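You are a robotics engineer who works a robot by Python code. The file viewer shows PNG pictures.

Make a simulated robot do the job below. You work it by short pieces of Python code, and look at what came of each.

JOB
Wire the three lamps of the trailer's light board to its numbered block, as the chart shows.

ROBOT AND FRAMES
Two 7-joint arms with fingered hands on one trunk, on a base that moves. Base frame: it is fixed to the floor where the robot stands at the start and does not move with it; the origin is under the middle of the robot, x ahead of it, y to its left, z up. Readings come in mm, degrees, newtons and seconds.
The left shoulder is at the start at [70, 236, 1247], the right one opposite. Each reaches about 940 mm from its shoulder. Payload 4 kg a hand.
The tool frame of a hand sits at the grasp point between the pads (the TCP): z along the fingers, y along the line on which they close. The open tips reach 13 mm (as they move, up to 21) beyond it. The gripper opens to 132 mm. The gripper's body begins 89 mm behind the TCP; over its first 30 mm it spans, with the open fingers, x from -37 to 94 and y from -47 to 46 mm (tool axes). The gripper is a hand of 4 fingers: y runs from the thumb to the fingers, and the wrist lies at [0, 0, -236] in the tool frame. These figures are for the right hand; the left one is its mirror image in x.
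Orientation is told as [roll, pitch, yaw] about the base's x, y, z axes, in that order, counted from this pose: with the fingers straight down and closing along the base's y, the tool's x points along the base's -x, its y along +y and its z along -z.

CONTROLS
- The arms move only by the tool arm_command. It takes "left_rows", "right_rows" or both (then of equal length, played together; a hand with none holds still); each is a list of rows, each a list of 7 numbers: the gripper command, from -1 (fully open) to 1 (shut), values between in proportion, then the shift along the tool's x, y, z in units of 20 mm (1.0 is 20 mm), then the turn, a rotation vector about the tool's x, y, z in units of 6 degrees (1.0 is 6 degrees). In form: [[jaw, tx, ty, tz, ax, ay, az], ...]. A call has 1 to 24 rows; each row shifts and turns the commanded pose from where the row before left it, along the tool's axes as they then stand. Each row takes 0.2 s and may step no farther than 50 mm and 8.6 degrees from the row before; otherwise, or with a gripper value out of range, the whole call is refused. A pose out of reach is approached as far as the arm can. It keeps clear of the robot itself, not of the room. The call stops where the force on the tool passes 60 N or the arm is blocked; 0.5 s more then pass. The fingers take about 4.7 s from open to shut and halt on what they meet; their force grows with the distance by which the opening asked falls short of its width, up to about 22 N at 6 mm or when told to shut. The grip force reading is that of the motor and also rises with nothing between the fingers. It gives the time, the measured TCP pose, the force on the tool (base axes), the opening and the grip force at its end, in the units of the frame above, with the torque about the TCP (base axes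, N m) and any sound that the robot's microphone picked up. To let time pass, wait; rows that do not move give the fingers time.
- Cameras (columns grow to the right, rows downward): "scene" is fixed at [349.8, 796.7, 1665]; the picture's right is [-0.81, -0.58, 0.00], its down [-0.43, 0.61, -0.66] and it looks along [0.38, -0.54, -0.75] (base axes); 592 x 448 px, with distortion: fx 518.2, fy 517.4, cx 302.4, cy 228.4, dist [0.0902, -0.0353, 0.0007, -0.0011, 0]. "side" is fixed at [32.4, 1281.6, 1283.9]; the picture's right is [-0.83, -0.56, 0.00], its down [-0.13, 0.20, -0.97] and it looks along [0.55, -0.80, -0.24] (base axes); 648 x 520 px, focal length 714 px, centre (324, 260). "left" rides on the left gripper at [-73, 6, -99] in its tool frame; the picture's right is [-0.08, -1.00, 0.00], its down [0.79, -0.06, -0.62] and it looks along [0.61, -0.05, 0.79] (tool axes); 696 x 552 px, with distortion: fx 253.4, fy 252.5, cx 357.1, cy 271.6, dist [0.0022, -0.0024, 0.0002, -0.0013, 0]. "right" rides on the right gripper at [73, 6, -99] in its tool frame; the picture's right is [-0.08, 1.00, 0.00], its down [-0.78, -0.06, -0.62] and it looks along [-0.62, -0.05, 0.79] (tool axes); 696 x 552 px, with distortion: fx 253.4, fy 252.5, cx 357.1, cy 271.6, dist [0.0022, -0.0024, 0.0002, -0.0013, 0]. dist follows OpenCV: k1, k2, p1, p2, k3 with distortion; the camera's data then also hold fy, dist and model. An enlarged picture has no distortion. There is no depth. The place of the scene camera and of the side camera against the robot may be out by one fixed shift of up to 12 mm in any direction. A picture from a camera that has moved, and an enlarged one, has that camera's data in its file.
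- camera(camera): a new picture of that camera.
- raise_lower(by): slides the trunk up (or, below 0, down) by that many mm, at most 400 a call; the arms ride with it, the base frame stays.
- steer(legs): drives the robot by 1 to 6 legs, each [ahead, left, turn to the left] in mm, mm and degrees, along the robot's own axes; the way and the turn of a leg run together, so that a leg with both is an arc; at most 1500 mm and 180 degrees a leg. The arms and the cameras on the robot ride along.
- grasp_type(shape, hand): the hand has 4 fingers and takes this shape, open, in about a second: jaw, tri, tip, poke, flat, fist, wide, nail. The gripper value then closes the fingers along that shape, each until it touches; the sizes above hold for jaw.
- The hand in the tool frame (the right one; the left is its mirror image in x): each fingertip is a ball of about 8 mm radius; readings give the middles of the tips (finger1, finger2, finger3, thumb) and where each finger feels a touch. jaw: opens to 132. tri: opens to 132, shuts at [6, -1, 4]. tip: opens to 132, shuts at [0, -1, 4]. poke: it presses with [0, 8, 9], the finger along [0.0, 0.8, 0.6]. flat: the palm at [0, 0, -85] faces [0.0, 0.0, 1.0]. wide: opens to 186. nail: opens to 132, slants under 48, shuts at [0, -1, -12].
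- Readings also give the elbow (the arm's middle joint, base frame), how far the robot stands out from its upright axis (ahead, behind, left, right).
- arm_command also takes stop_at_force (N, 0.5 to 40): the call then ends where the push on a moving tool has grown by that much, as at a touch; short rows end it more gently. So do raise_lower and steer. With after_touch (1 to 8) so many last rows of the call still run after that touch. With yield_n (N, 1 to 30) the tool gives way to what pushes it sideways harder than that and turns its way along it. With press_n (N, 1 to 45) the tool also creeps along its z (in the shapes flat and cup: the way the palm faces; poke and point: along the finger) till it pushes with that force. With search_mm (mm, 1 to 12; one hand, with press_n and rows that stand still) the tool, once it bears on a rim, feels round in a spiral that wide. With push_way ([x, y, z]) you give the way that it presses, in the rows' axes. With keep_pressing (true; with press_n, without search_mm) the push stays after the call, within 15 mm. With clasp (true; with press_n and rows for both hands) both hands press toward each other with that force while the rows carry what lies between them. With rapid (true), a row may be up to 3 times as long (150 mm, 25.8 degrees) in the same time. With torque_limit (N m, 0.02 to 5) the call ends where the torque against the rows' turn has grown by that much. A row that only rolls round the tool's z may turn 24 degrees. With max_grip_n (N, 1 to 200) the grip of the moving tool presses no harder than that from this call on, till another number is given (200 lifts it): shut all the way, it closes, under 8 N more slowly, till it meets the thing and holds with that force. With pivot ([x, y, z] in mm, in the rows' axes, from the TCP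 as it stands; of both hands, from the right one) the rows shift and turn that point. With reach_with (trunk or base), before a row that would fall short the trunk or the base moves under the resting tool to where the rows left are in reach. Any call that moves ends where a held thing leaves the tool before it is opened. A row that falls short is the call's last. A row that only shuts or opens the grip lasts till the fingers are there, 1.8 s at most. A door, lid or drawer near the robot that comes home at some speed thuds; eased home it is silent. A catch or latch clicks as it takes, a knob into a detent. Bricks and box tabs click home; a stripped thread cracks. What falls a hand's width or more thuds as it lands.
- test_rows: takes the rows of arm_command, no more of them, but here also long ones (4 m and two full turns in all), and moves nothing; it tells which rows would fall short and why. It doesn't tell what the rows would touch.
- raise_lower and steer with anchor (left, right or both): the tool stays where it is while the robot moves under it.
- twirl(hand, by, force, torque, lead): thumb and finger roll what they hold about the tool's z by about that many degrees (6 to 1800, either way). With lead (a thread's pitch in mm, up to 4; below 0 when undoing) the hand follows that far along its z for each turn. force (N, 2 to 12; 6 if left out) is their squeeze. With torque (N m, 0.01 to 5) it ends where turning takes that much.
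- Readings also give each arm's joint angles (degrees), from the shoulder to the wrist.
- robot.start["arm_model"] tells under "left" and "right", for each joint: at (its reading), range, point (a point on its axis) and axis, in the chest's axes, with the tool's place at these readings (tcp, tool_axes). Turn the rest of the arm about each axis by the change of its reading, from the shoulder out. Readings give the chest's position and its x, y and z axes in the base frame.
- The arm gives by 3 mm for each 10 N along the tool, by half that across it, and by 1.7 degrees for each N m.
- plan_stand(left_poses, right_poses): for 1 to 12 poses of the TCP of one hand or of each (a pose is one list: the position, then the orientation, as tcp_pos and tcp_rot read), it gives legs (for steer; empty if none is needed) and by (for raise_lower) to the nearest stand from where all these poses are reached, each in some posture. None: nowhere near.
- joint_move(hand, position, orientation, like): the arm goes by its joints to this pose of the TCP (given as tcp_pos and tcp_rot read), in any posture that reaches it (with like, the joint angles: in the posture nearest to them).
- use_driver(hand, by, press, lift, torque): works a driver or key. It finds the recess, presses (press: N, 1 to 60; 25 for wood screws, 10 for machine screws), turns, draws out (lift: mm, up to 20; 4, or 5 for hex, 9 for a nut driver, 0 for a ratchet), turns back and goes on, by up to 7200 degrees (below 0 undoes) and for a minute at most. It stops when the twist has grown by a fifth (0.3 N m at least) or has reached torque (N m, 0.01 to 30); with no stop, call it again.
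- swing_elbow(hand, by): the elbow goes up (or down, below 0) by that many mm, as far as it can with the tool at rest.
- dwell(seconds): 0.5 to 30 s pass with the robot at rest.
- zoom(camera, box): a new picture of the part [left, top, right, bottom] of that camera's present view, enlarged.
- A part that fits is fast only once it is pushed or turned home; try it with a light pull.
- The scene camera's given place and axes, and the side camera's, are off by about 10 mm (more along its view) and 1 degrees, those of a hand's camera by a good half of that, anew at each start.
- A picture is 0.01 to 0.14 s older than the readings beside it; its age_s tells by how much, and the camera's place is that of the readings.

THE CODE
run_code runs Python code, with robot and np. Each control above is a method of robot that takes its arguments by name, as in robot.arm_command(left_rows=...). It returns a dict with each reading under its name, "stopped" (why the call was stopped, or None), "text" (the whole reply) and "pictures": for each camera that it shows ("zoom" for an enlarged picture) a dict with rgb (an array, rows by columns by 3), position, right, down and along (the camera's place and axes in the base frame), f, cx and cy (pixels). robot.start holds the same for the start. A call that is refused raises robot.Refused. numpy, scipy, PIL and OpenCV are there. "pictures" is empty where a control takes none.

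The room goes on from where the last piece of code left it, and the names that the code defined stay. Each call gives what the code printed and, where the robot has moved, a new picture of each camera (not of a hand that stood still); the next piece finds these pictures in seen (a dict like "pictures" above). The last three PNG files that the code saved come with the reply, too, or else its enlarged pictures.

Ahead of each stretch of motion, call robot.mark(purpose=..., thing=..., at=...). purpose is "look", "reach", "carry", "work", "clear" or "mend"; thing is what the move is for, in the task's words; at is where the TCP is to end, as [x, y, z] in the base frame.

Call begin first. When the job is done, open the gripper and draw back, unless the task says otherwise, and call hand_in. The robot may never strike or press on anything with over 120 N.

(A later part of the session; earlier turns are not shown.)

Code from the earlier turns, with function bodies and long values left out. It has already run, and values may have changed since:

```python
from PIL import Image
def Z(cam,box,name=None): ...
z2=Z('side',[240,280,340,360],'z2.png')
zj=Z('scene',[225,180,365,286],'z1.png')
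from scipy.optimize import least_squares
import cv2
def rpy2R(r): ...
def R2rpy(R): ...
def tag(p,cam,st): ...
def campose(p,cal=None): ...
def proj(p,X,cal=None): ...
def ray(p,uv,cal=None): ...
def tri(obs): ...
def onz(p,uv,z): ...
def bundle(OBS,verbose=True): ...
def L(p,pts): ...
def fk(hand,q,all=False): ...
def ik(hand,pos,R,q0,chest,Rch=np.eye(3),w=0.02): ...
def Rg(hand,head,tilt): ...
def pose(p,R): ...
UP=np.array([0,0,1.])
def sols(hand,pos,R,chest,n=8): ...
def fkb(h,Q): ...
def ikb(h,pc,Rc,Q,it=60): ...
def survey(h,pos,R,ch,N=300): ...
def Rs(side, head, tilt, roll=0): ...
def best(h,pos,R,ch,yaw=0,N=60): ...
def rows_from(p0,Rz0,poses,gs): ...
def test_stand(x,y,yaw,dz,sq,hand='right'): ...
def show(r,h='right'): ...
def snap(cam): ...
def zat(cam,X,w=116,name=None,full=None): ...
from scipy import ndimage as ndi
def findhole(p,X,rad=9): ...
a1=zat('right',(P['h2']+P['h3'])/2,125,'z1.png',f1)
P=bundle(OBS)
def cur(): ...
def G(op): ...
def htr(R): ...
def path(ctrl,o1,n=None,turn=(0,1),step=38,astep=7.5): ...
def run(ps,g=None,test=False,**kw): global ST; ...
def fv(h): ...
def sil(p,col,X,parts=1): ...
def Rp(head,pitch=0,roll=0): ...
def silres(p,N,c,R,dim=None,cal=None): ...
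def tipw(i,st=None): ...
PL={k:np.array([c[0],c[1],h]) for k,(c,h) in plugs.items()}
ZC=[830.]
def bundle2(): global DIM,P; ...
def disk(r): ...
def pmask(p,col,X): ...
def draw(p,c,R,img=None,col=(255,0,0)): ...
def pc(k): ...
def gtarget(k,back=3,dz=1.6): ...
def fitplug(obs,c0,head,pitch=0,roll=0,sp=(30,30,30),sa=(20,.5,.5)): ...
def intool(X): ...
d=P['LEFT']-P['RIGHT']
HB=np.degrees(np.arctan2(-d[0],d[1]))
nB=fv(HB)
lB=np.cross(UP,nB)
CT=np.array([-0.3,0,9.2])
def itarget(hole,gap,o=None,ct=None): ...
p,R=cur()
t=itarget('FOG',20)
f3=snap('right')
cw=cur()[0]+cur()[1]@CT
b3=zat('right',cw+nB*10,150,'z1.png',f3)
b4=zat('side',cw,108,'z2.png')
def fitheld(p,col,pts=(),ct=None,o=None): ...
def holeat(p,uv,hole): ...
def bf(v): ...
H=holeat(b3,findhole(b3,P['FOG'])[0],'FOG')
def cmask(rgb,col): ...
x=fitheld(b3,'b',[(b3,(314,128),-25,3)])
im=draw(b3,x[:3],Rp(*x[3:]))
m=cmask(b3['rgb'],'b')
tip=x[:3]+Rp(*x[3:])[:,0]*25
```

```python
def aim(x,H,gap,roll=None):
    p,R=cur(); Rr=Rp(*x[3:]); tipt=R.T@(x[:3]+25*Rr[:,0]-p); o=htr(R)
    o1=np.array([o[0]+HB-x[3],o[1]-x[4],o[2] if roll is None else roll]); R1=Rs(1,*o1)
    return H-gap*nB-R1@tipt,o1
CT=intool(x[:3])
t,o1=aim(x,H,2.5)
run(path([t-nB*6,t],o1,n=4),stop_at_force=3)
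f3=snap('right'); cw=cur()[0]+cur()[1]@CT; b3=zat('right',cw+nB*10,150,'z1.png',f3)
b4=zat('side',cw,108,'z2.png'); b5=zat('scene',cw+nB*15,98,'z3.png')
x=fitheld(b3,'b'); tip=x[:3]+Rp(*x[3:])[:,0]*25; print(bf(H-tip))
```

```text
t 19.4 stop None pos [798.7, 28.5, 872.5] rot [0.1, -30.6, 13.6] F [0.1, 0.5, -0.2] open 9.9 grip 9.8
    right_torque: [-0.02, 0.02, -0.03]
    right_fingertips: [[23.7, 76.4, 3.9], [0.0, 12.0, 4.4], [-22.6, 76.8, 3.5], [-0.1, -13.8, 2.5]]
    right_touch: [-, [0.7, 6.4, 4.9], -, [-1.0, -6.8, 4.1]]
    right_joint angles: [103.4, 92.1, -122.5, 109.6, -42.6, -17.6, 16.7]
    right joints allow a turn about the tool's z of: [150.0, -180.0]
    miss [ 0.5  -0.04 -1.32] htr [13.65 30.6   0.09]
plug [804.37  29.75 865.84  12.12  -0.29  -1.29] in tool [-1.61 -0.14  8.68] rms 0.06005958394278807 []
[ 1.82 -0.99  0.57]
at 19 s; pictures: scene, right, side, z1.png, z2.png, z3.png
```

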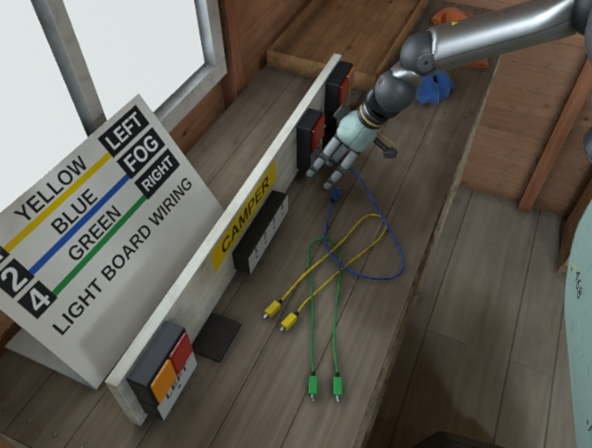

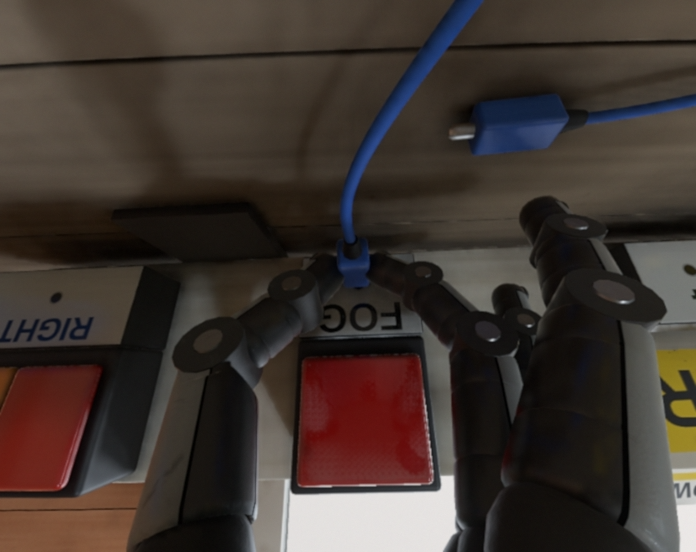

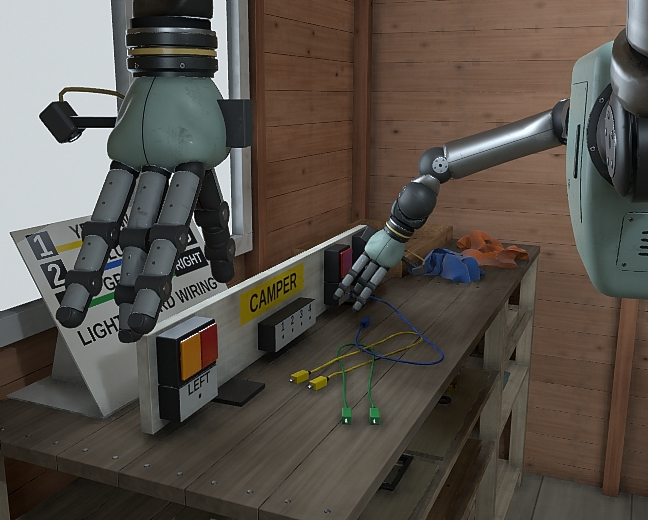

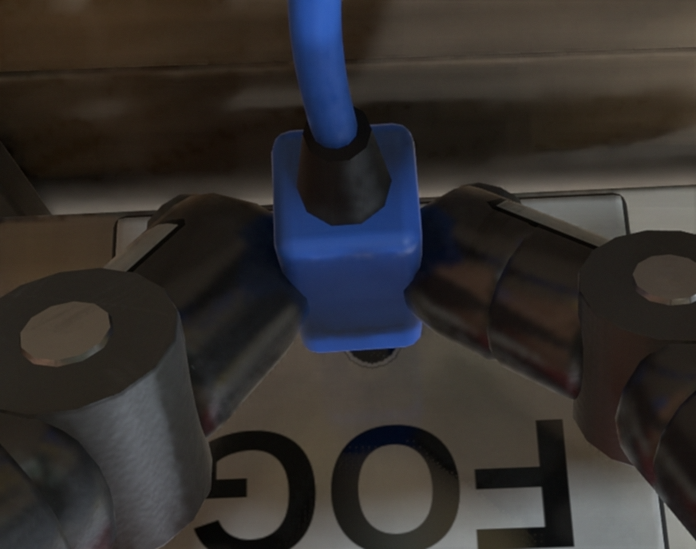

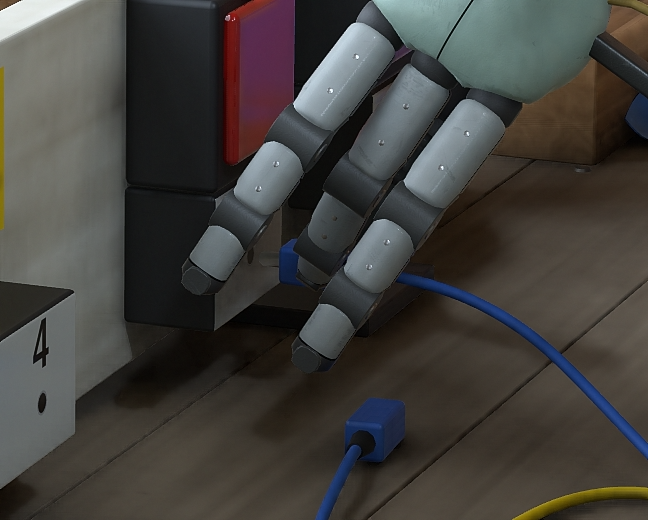

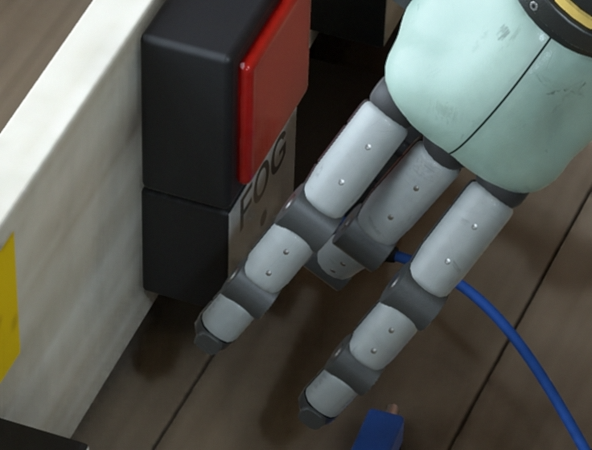

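```python
def crop(p,uv,r=45,k=7,gam=.6,name='z1.png'):
    u,v=int(uv[0]),int(uv[1]); im=p['rgb'][max(v-r,0):v+r,max(u-r,0):u+r].astype(float)
    im=255*(im/np.percentile(im,99)).clip(0,1)**gam
    Image.fromarray(cv2.resize(im.astype(np.uint8),None,fx=k,fy=k,interpolation=cv2.INTER_CUBIC)).save(name)
crop(b4,(270,260),gam=.9)
H2=holeat(b3,(372,339),'FOG'); print(bf(H2-tip))
```

```text
[1.82 0.91 1.39]
at 19 s; pictures: z1.png
```

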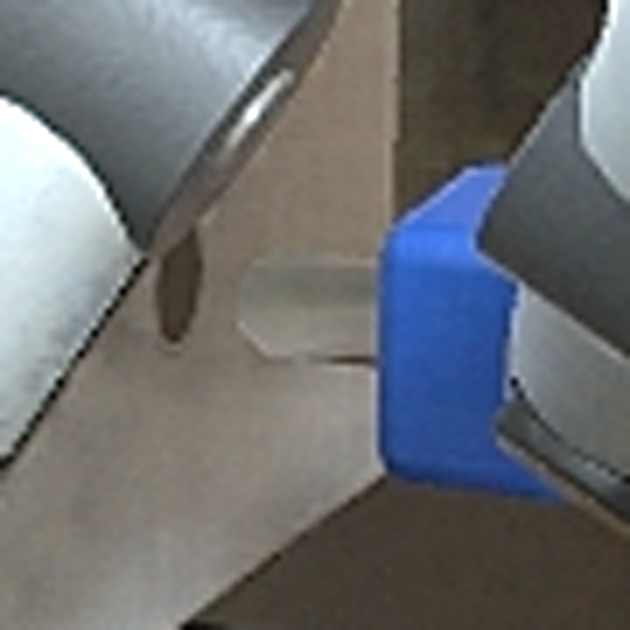

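```python
p,R=cur(); p0=p+lB*.8+UP*1.0
robot.mark(purpose='work',thing='blue lead plug into the FOG socket',at=list(map(float,p0+13*nB)))
ps=[(p0+nB*d,R) for d in np.arange(1,16.1,1.25)]
run(ps,stop_at_force=9)
def look(col,hole):
    global f3,b3,b4,x
    f3=snap('right'); cw=cur()[0]+cur()[1]@CT; b3=zat('right',cw+nB*10,150,'z1.png',f3)
    b4=zat('side',cw,108,'z2.png'); crop(b4,proj(b4,P[hole]-nB*8),gam=.9,name='z3.png')
    x=fitheld(b3,col); tip=x[:3]+Rp(*x[3:])[:,0]*25; print('to hole',bf(P[hole]-tip))
look('b','FOG')
```

```text
t 22.7 stop stopped in row 13 (right hand): the force on the tool changed by as much as was asked; the commanded pose now lies on the row's line, as far along as the tool got pos [807.6, 31.1, 871.5] rot [-0.2, -30.2, 13.6] F [-2.3, -1.4, 0.4] open 10.1 grip 21.4
    right_torque: [0.0, -0.01, -0.03]
    right_fingertips: [[23.7, 76.4, 3.9], [0.0, 12.0, 4.4], [-22.6, 76.8, 3.5], [-0.1, -12.0, 3.2]]
    right_touch: [-, [-0.7, 7.5, 3.3], -, [0.1, -6.2, 2.7]]
    right_joint angles: [102.8, 90.1, -122.0, 108.1, -42.9, -17.0, 17.7]
    right joints allow a turn about the tool's z of: [150.0, -190.0]
    stopped in row 13 (right hand): the force on the tool changed by as much as was asked; the commanded pose now lies on the row's line, as far along as the tool got
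    miss [-6.59 -1.47 -2.  ] htr [13.5  30.2  -0.17]
plug [813.1   32.74 862.    12.06 -13.83  -0.78] in tool [-0.17  0.34 11.09] rms 0.2116892817538344 []
to hole [-6.62 -2.39  8.29]
at 23 s; pictures: scene, right, side, z1.png, z2.png, z3.png
```

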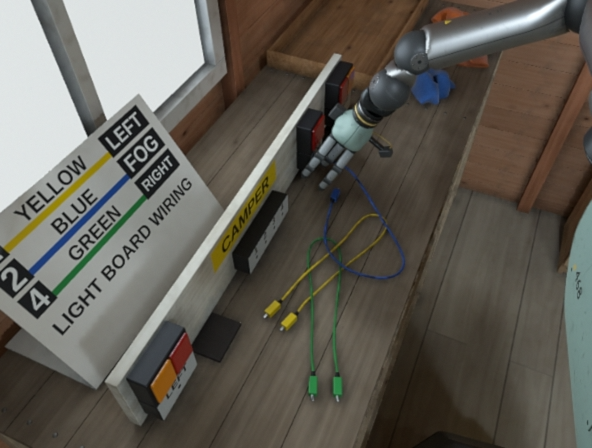

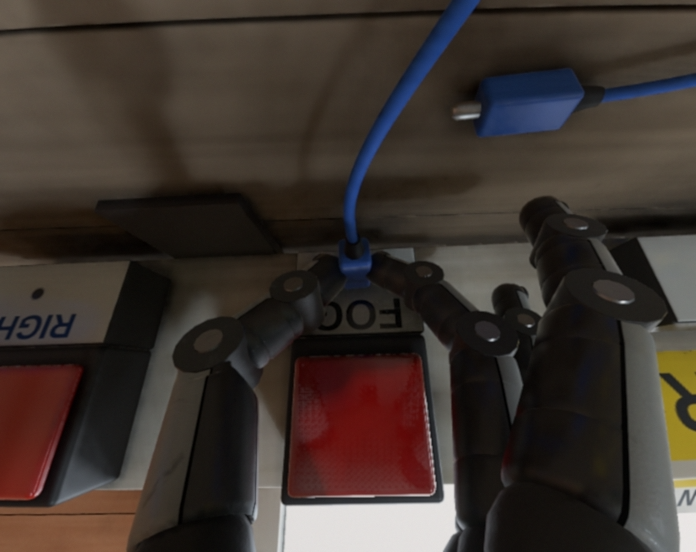

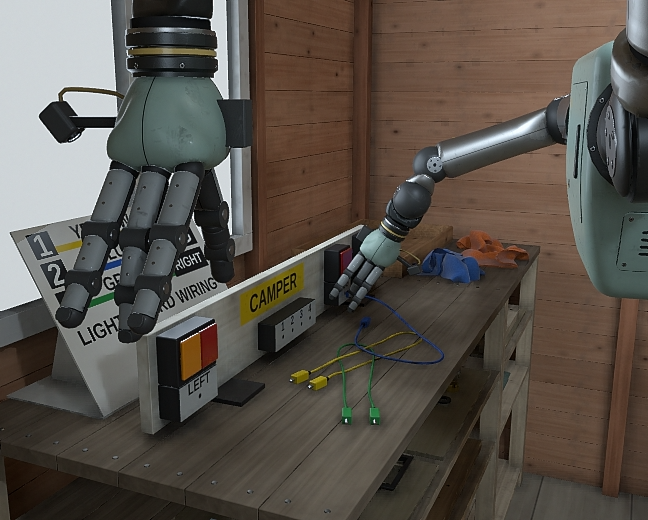

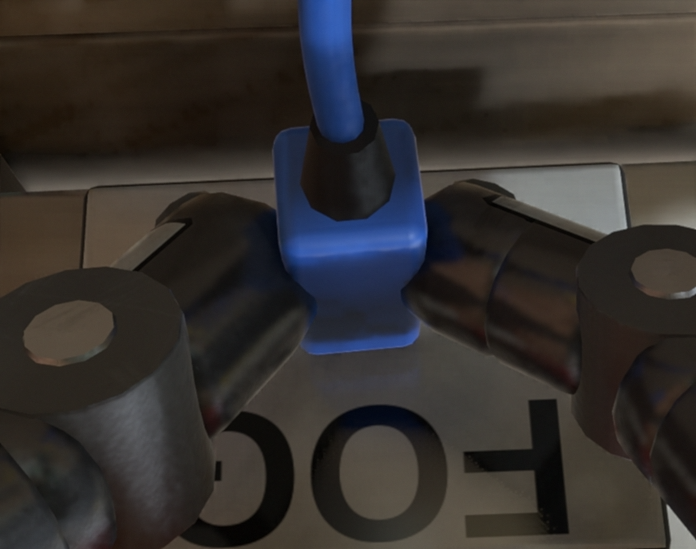

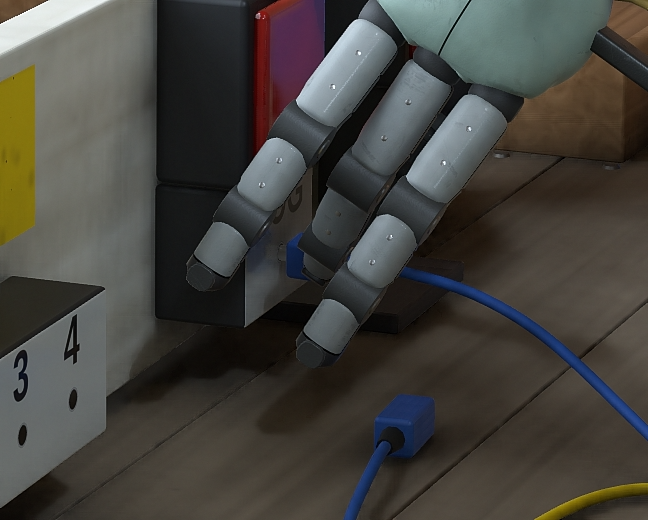

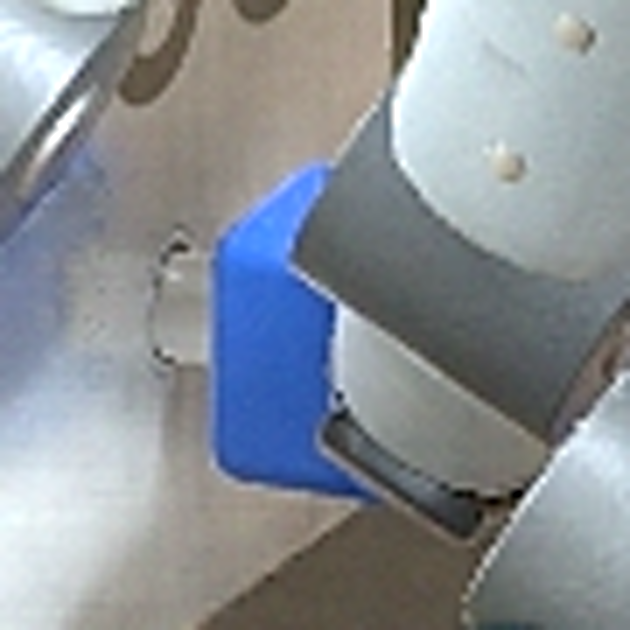

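```python
p,R=cur()
ps=[(p+nB*d,R) for d in np.arange(1.5,14.1,1.25)]
run(ps,stop_at_force=17)
look('b','FOG')
print(findhole(b4,P['h4']))
```

```text
t 25.7 stop stopped in row 11 (right hand): the force on the tool changed by as much as was asked; the commanded pose now lies on the row's line, as far along as the tool got pos [812.0, 31.4, 872.5] rot [0.2, -30.1, 13.5] F [-6.0, -1.7, 1.3] open 10.9 grip 22.0
    right_torque: [-0.01, 0.03, 0.04]
    right_fingertips: [[23.7, 76.4, 3.9], [0.0, 12.0, 4.4], [-22.6, 76.8, 3.5], [0.3, -13.3, 2.3]]
    right_touch: [-, [-0.2, 7.2, 4.5], -, [0.2, -6.5, 3.7]]
    right_joint angles: [102.0, 89.2, -121.3, 106.9, -42.7, -16.1, 17.8]
    right joints allow a turn about the tool's z of: [150.0, -190.0]
    heard: snap
    stopped in row 11 (right hand): the force on the tool changed by as much as was asked; the commanded pose now lies on the row's line, as far along as the tool got
    miss [-9.3  -2.58  1.  ] htr [13.6  30.1   0.17]
plug [817.26  32.53 862.72  11.41 -18.81  -3.08] in tool [ 0.25 -0.17 11.16] rms 0.09529764610044547 []
to hole [-10.04  -1.06   9.66]
(array([ 78.54, 405.03]), array([-0.29, -0.12]), array([2.52, 6.7 ]))
at 26 s; pictures: scene, right, side, z1.png, z2.png, z3.png
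```

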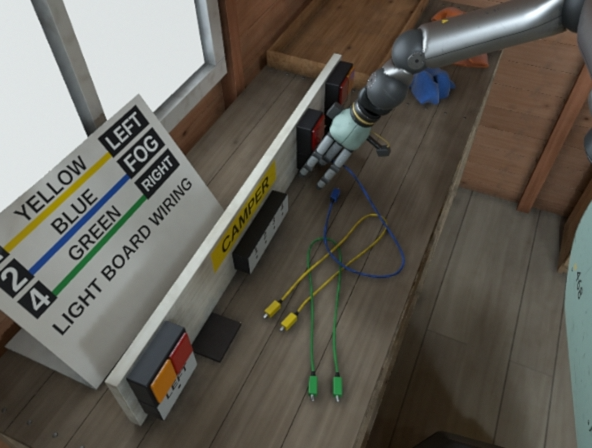

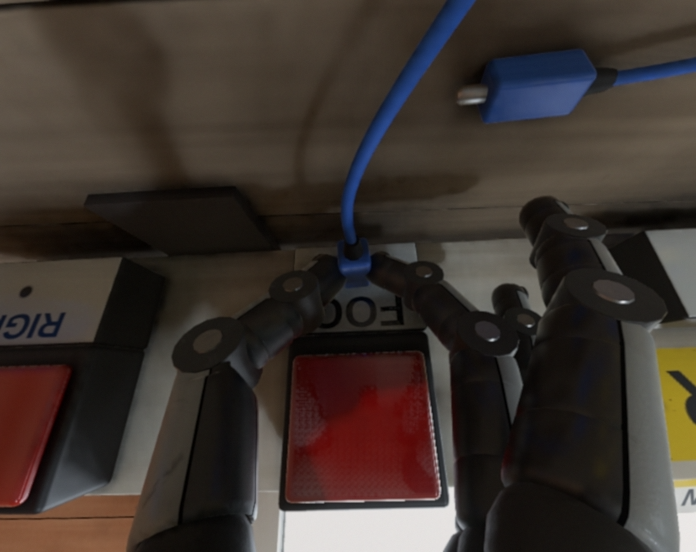

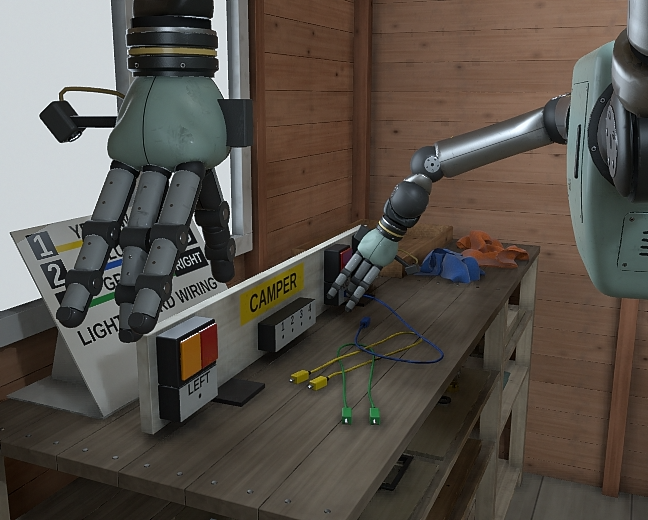

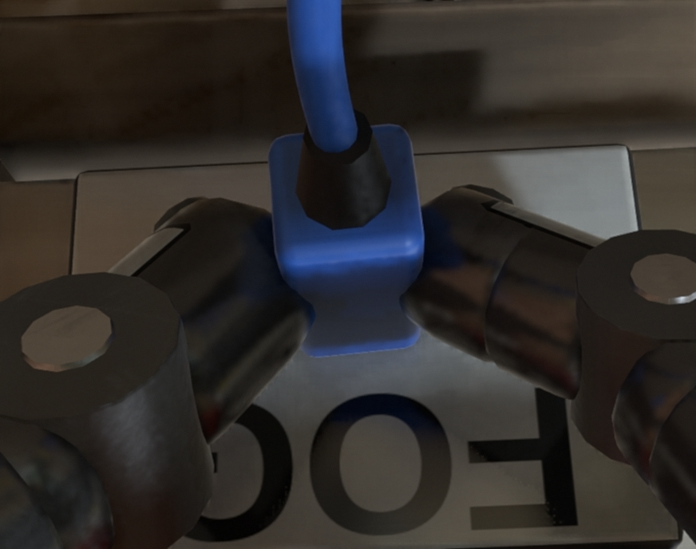

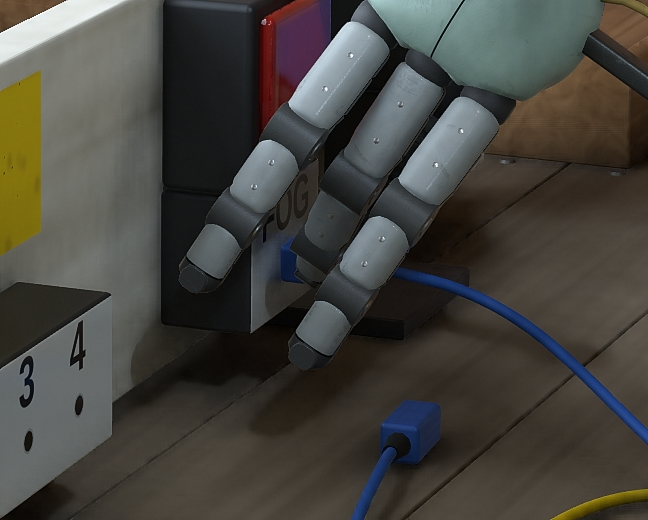

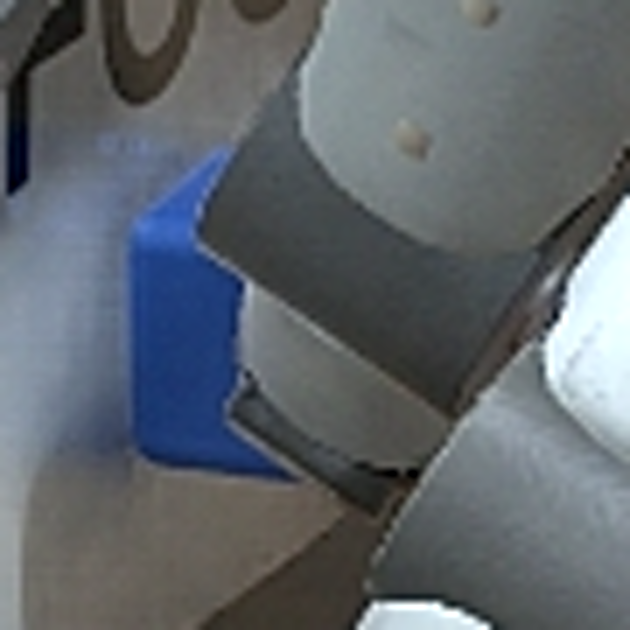

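```python
p,R=cur()
robot.mark(purpose='work',thing='light pull on the blue plug in FOG',at=list(map(float,p-2*nB)))
run([(p-nB*d,R) for d in(2,4,4,4,4)])
look('b','FOG')
```

```text
t 27.1 stop None pos [812.1, 31.4, 873.4] rot [-0.3, -30.9, 13.7] F [2.6, -0.9, 0.7] open 9.7 grip 21.8
    right_mean force: [2.13, -1.04, 0.67]
    right_torque: [-0.01, -0.03, 0.0]
    right_fingertips: [[22.7, 77.8, 4.7], [0.0, 12.0, 4.4], [-22.6, 76.8, 3.5], [-0.6, -12.9, 2.4]]
    right_touch: [-, [-0.7, 6.7, 4.2], -, [-0.3, -7.3, 2.7]]
    right_joint angles: [101.9, 89.9, -121.2, 107.8, -42.0, -17.1, 17.4]
    right joints allow a turn about the tool's z of: [150.0, -190.0]
    miss [4.01 0.82 0.9 ] htr [13.55 30.9  -0.26]
plug [860.96  42.31 859.72  12.63 -18.22   1.25] in tool [-35.92  -0.77  37.44] rms 2.2964796523954165 []
to hole [-54.89  -2.17  12.41]
at 27 s; pictures: scene, side, z1.png, z2.png, z3.png
```

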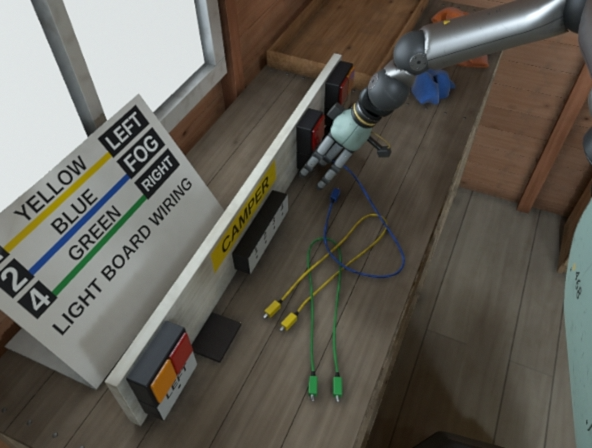

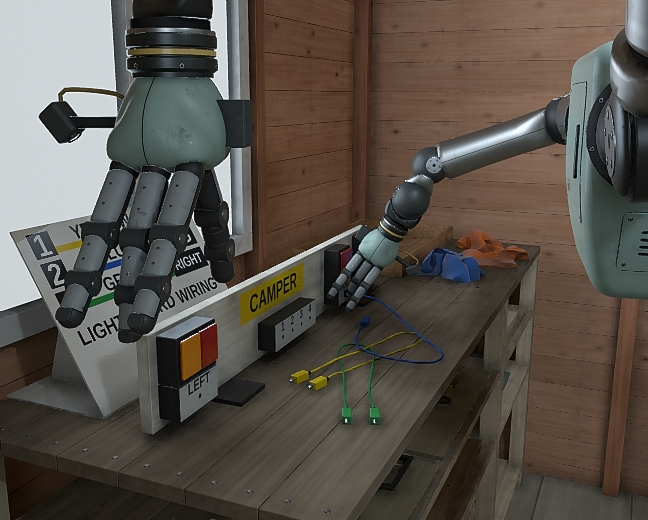

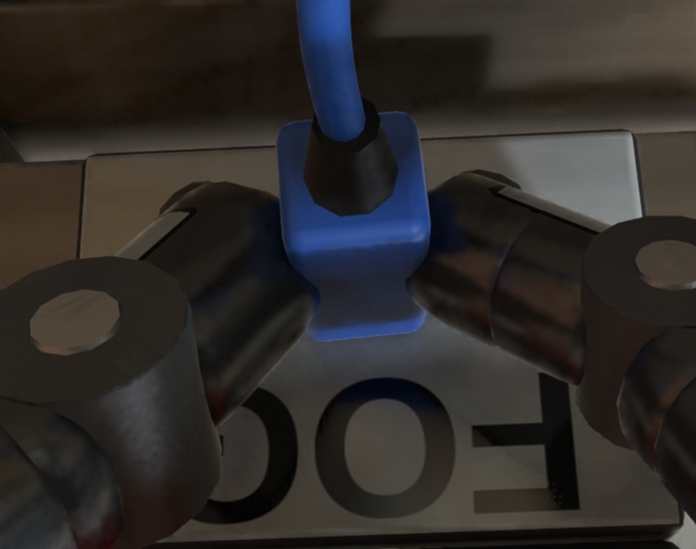

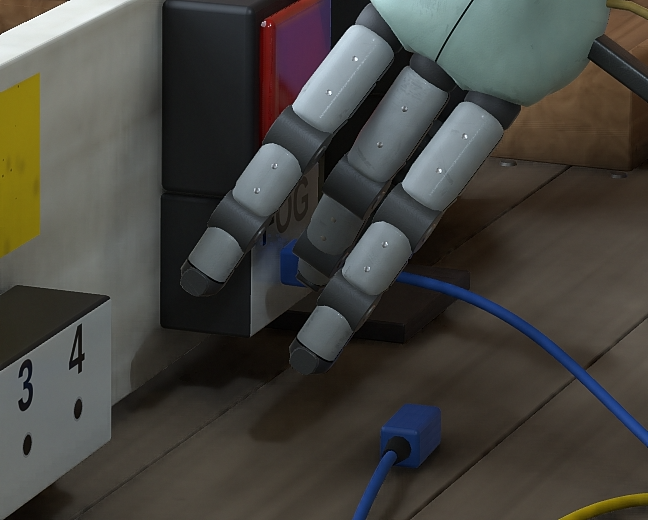

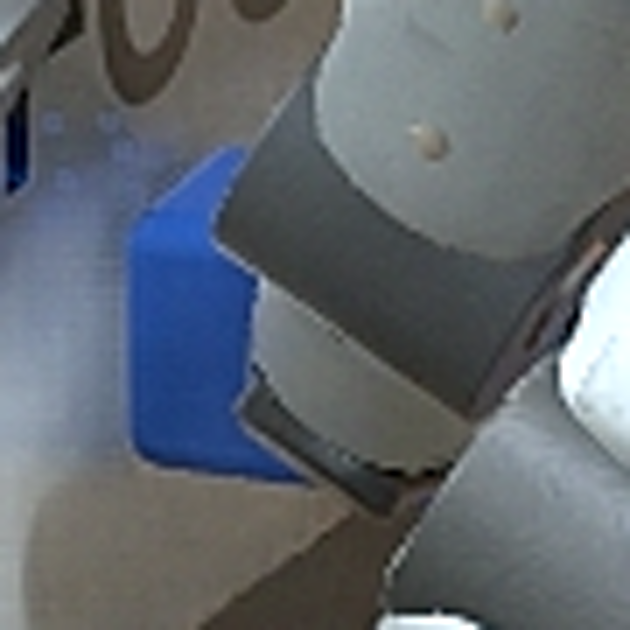

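```python
print('plate',P['FOG']@nB,'board face',bf(tri([(z2,(116,281)),(zj,(29,310)),(a1,(607,432))])),bf(tri([(z2,(119,454)),(zj,(39,376)),(a1,(637,351))])))
def locate(k,cams=('side','scene','right'),c0=None,h0=None):
    c0=pc(k)[0] if c0 is None else c0; h0=PL[k][2] if h0 is None else h0
    zs=[zat(c,c0,{'side':108,'scene':98,'right':200}[c]) for c in cams]
    obs=[(z,sil(z,k[0],c0+UP*7)) for z in zs]
    for o in obs: print(o[0]['cam'],fitplug([o],c0,h0,sp=(30,30,.3)))
    return obs
obs=locate('bA',('scene','right'))
p,R=cur()
robot.mark(purpose='clear',thing='blue plug in FOG',at=list(map(float,p-25*nB+UP*35)))
run([(p+nB*.7,R)]*3+[(p-nB*a+UP*b,R) for a,b in((2,3),(8,12),(17,25),(25,35))],G(30))
```

```text
plate 820.135621538247 board face [853.92 202.52 894.64] [854.9  201.99 845.21]
scene (array([750.16,  81.7 , 826.11, -74.04,  -3.62,   0.23]), 0.44606616422231665)
right (array([751.35,  84.91, 826.42, -74.15,  -0.41,  -0.29]), 0.5231480040627977)
t 30.0 stop None pos [785.6, 29.3, 906.8] rot [-0.3, -30.9, 13.7] F [-0.1, -0.2, 0.3] open 30.3 grip 0.0
    right_torque: [-0.01, -0.02, -0.03]
    right_fingertips: [[22.6, 102.4, -12.6], [0.1, 23.8, 4.8], [-22.5, 101.5, -9.8], [0.0, -24.2, 2.4]]
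    right_joint angles: [104.4, 95.9, -116.1, 114.2, -50.5, -17.9, 18.3]
    right joints allow a turn about the tool's z of: [150.0, -190.0]
    miss [-2.03  3.04 -1.6 ] htr [13.55 30.9  -0.26]
at 30 s; pictures: scene, right, side, 140_zoom.png, 142_zoom.png
```

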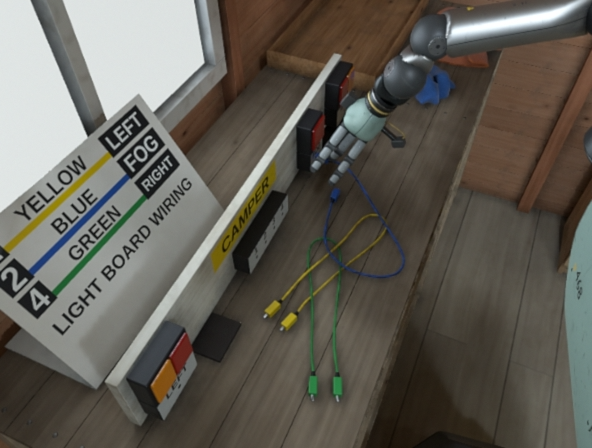

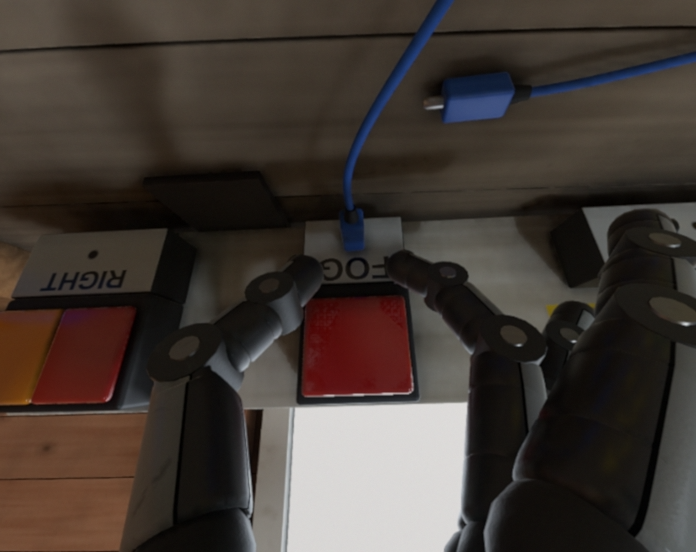

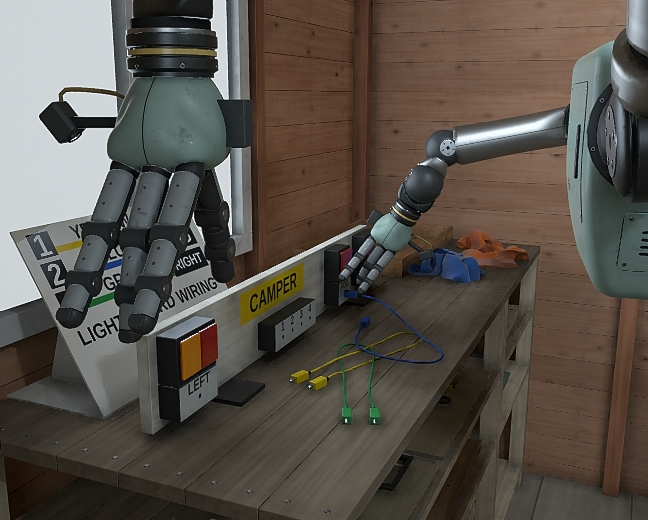

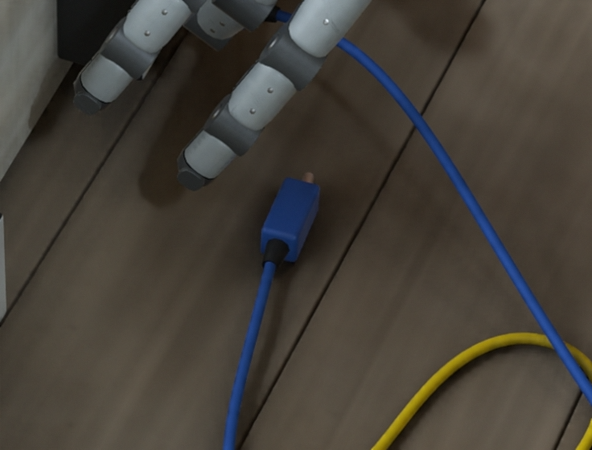

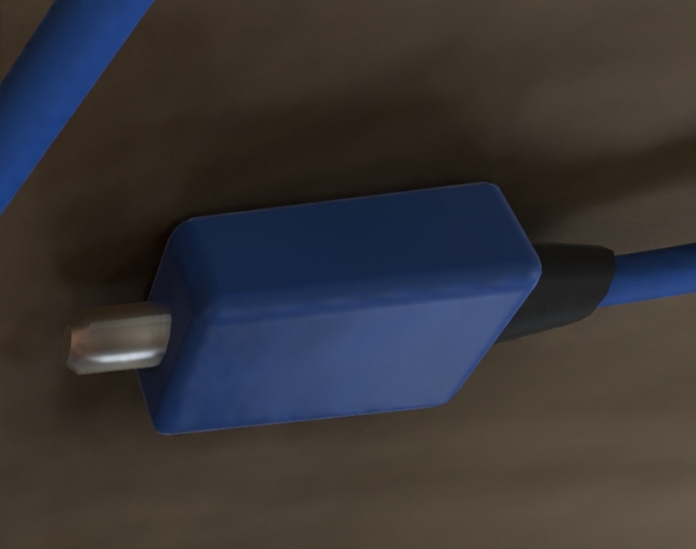

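```python
def spheres(op,spare=103):
    s=[]
    for sx in(-23,23):
        s+=[(sx,103,-11.5,8.5),(sx,87,-30,10.5),(sx,64,-53,11.5)] if spare>90 else [(sx,77,4,8.5),(sx,68,-19,10.5),(sx,53,-47,11.5)]
        s+=[(sx,30,-85,13)]
    s+=[(0,op/2+8,4.5,8.5),(0,op/2+28,-9,10.5),(0,-op/2-9,4,8.5),(0,-op/2-25,-15,11),(0,-op/2-40,-45,13),(75,6,-103,21),(-42,0,-112,22),(0,0,-236,50)]
    return np.array(s,float)
def boxes():
    n0=P['FOG']@nB; b=[((854.3,-400,820),(880,520,970)),((n0,P['h4']@lB-29,845),(856,P['h1']@lB+29,895))]
    for k,w in(('LEFT',49),('FOG',34),('RIGHT',49)):
        l=P[k]@lB; b+=[((n0,l-w,845),(856,l+w,966)),((n0-6,l-w+4,900),(n0,l+w-4,960))]
    return np.array(b,float)
def clear(ps,op,spare=103):
    s=spheres(op,spare); B=boxes(); out=[]
    for p,R in ps:
        W=p+s[:,:3]@R.T; Wb=np.stack([W@nB,W@lB,W[:,2]],1)
        d=np.linalg.norm(np.maximum(np.maximum(B[None,:,0]-Wb[:,None],Wb[:,None]-B[None,:,1]),0),axis=2)-s[:,3:]
        out.append(round(float(d.min()),1))
    return out
def cmask(rgb,col):
    im=ndi.gaussian_filter(rgb.astype(float),(.7,.7,0)); r,g,b=im[...,0],im[...,1],im[...,2]
    s={'b':(b-r)/(b+r+10)-.2,'g':(g-r)/(g+r+10)-.17,'y':(np.minimum(r,g)-b)/(g+b+10)-.38}[col]
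    v={'b':b,'g':g,'y':r}[col]
    return (s>0)&(v>.45*np.median(v[s>0]))&((g>22)|(col!='b'))
PL['bA']=np.array([751,83.5,-74.])
obs=locate('bA'); x,e=fitplug(obs[2:],pc('bA')[0],-74,sp=(30,30,.3)); print(x,e)
PL['bA']=np.array([x[0],x[1],x[3]]); ZC[0]=826.8
tgt,h=gtarget('bA',back=2.5); tgt=tgt+nB*(740-tgt@nB)
p,R=cur()
ps=path([p-nB*45+UP*10+lB*10,tgt+UP*65-nB*10,tgt+UP*24],(h,30,0),turn=(.05,.95)); print(clear(ps,44))
robot.mark(purpose='reach',thing='second blue plug',at=list(map(float,tgt)))
if min(clear(ps,44))>1:
    run(ps,G(44),test=True)
    obs=locate('bA',('side','right'))
```

```text
side (array([750.07,  81.17, 826.16, -72.55,  -2.6 ,   0.13]), 0.6129819118216946)
scene (array([750.22,  81.69, 826.12, -74.33,  -1.22,   0.1 ]), 0.3064017298561354)
right (array([752.62,  84.15, 826.77, -74.38,  -0.29,  -0.31]), 0.3206236876626207)
[752.62  84.15 826.77 -74.38  -0.29  -0.31] 0.3206236876626207
[38.0, 45.0, 49.4, 52.0, 45.8, 38.3, 31.1, 24.6, 18.8, 13.9, 10.0, 7.0, 5.1, 3.8, 2.1]
t 33.5 stop None pos [738.6, 84.1, 857.3] rot [-0.4, -30.1, -74.3] F [0.7, -0.1, 0.5] open 43.6 grip 0.1
    right_torque: [0.03, 0.02, -0.02]
    right_fingertips: [[22.6, 102.4, -12.6], [0.3, 30.1, 5.3], [-22.5, 101.5, -9.8], [0.5, -30.7, 2.9]]
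    right_joint angles: [105.2, 44.9, -135.2, 103.3, -80.6, -11.8, 151.6]
    right joints allow a turn about the tool's z of: [20.0, -320.0]
    miss [ 0.53 -1.91  1.  ] htr [-74.5   30.1   -0.35]
side (array([749.01,  82.85, 826.79, -71.74,  -3.32,   0.28]), 0.6431015628210978)
right (array([749.18,  80.92, 826.98, -74.66,   0.25,   0.09]), 0.09823441280749383)
at 33 s; pictures: scene, right, side, 150_zoom.png, 154_zoom.png, 156_zoom.png
```

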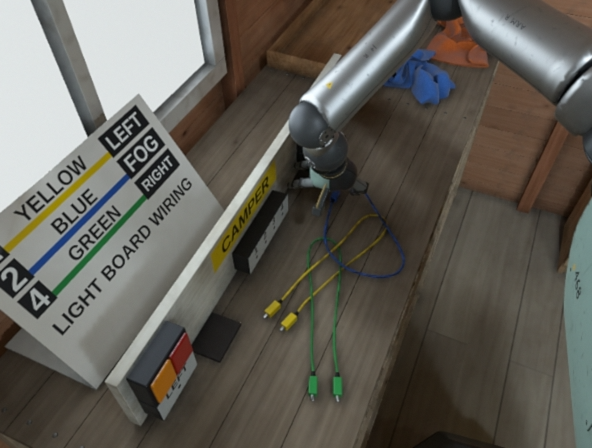

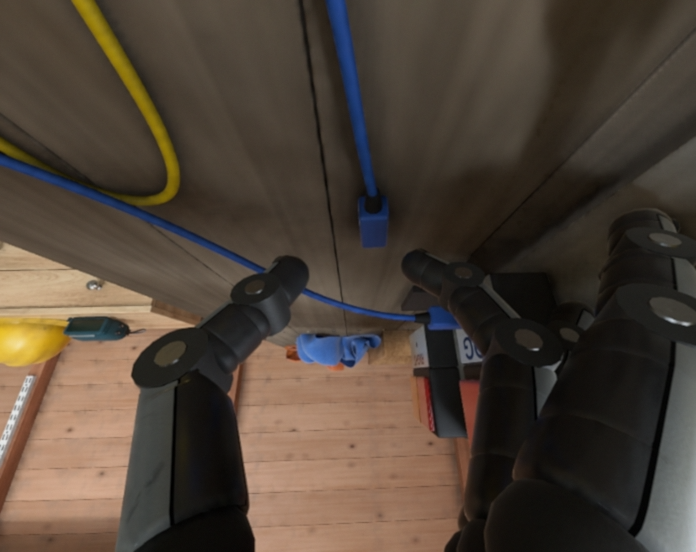

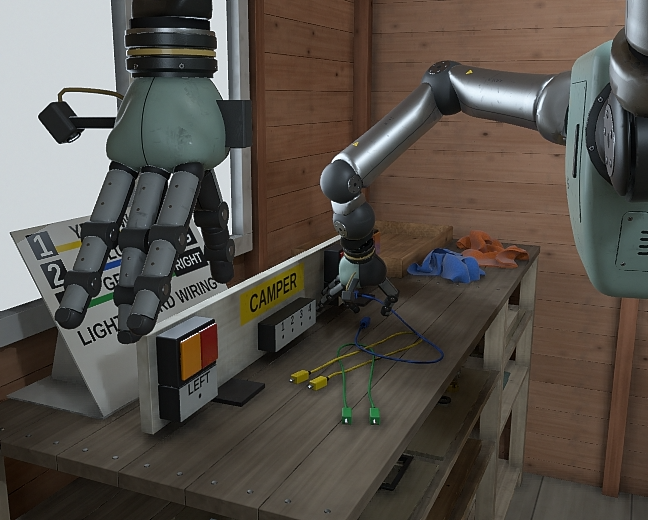

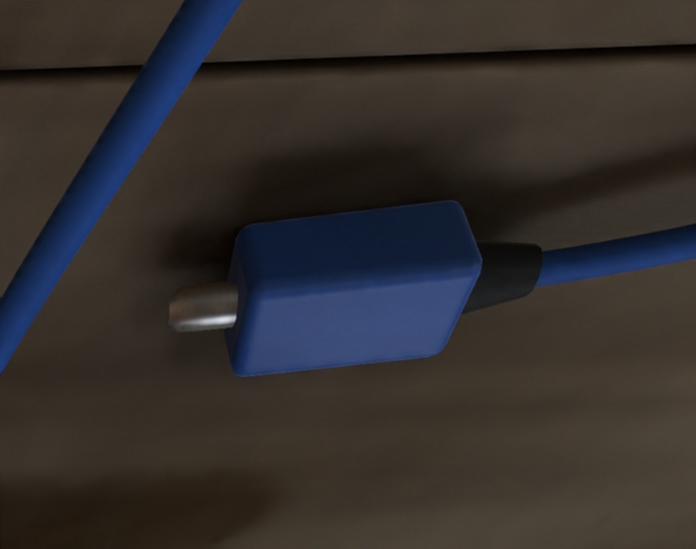

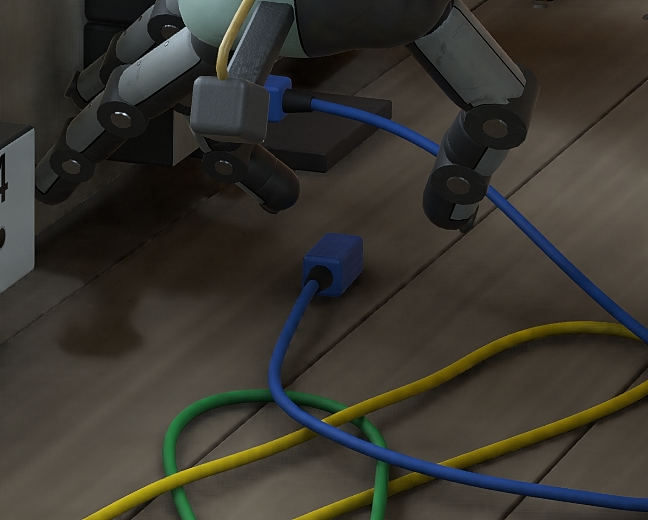

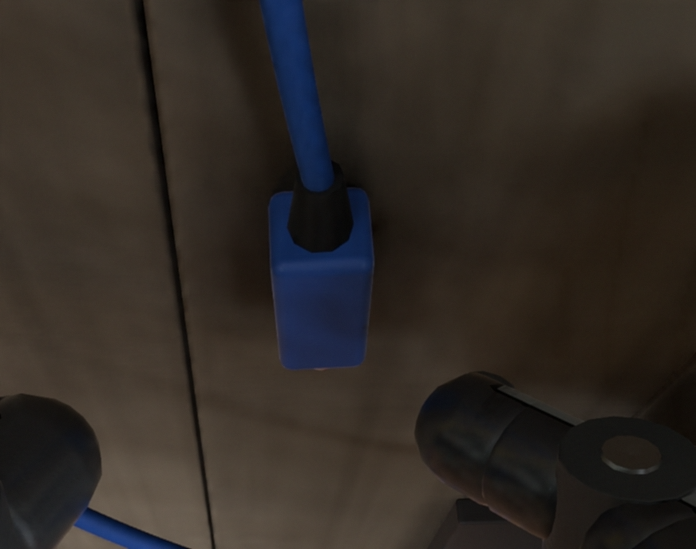

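```python
PL['bA']=np.array([749.2,80.9,-74.6]); ZC[0]=827.0
p,R=cur(); tgt,h=gtarget('bA',back=3,dz=1.8); tgt=tgt+nB*((p-tgt)@nB)
run(path([tgt],(h,30,0),n=5),stop_at_force=3)
p,R=cur()
if p[2]<tgt[2]+2.5:
    run([(p,R)]*2,G(7))
def heldview(col):
    global f3,b3,b4
    f3=snap('right'); cw=cur()[0]+cur()[1]@np.array([0,0,8.]); b3=zat('right',cw+fv(htr(cur()[1])[0])*10,150,'z1.png',f3)
    b4=zat('side',cw,108,'z2.png')
heldview('b')
```

```text
t 35.4 stop stopped in row 5 (right hand): the force on the tool changed by as much as was asked; the commanded pose now lies on the row's line, as far along as the tool got pos [736.5, 86.2, 834.9] rot [0.2, -29.9, -74.4] F [0.6, 0.1, 0.5] open 43.9 grip 0.0
    right_torque: [0.0, 0.01, 0.02]
    right_fingertips: [[22.6, 102.4, -12.6], [0.3, 30.1, 5.3], [-22.5, 101.5, -9.8], [0.5, -30.7, 2.9]]
    right_joint angles: [102.2, 44.4, -135.2, 101.9, -78.4, -13.7, 151.8]
    right joints allow a turn about the tool's z of: [20.0, -320.0]
    stopped in row 5 (right hand): the force on the tool changed by as much as was asked; the commanded pose now lies on the row's line, as far along as the tool got
    miss [-2.1   2.11  2.2 ] htr [-74.3   29.9    0.17]
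t 37.1 stop None pos [736.9, 86.5, 834.8] rot [0.5, -29.9, -74.6] F [1.4, 1.0, 2.4] open 13.5 grip 19.1
    right_mean force: [-0.4, -0.21, 1.43]
    right_torque: [0.09, -0.15, -0.02]
    right_fingertips: [[23.3, 90.3, -3.4], [-0.1, 10.8, 4.6], [-23.7, 89.4, -2.8], [0.6, -15.7, 3.9]]
    right_touch: [[25.8, 90.4, 2.4], [0.7, 5.2, 3.8], -, [-0.4, -8.9, 3.1]]
    right_joint angles: [102.2, 44.5, -135.2, 102.0, -78.3, -13.9, 151.9]
    right joints allow a turn about the tool's z of: [20.0, -320.0]
    miss [ 0.4  0.3 -0.1] htr [-74.35  29.9    0.43]
at 37 s; pictures: scene, right, side, z1.png, z2.png
```

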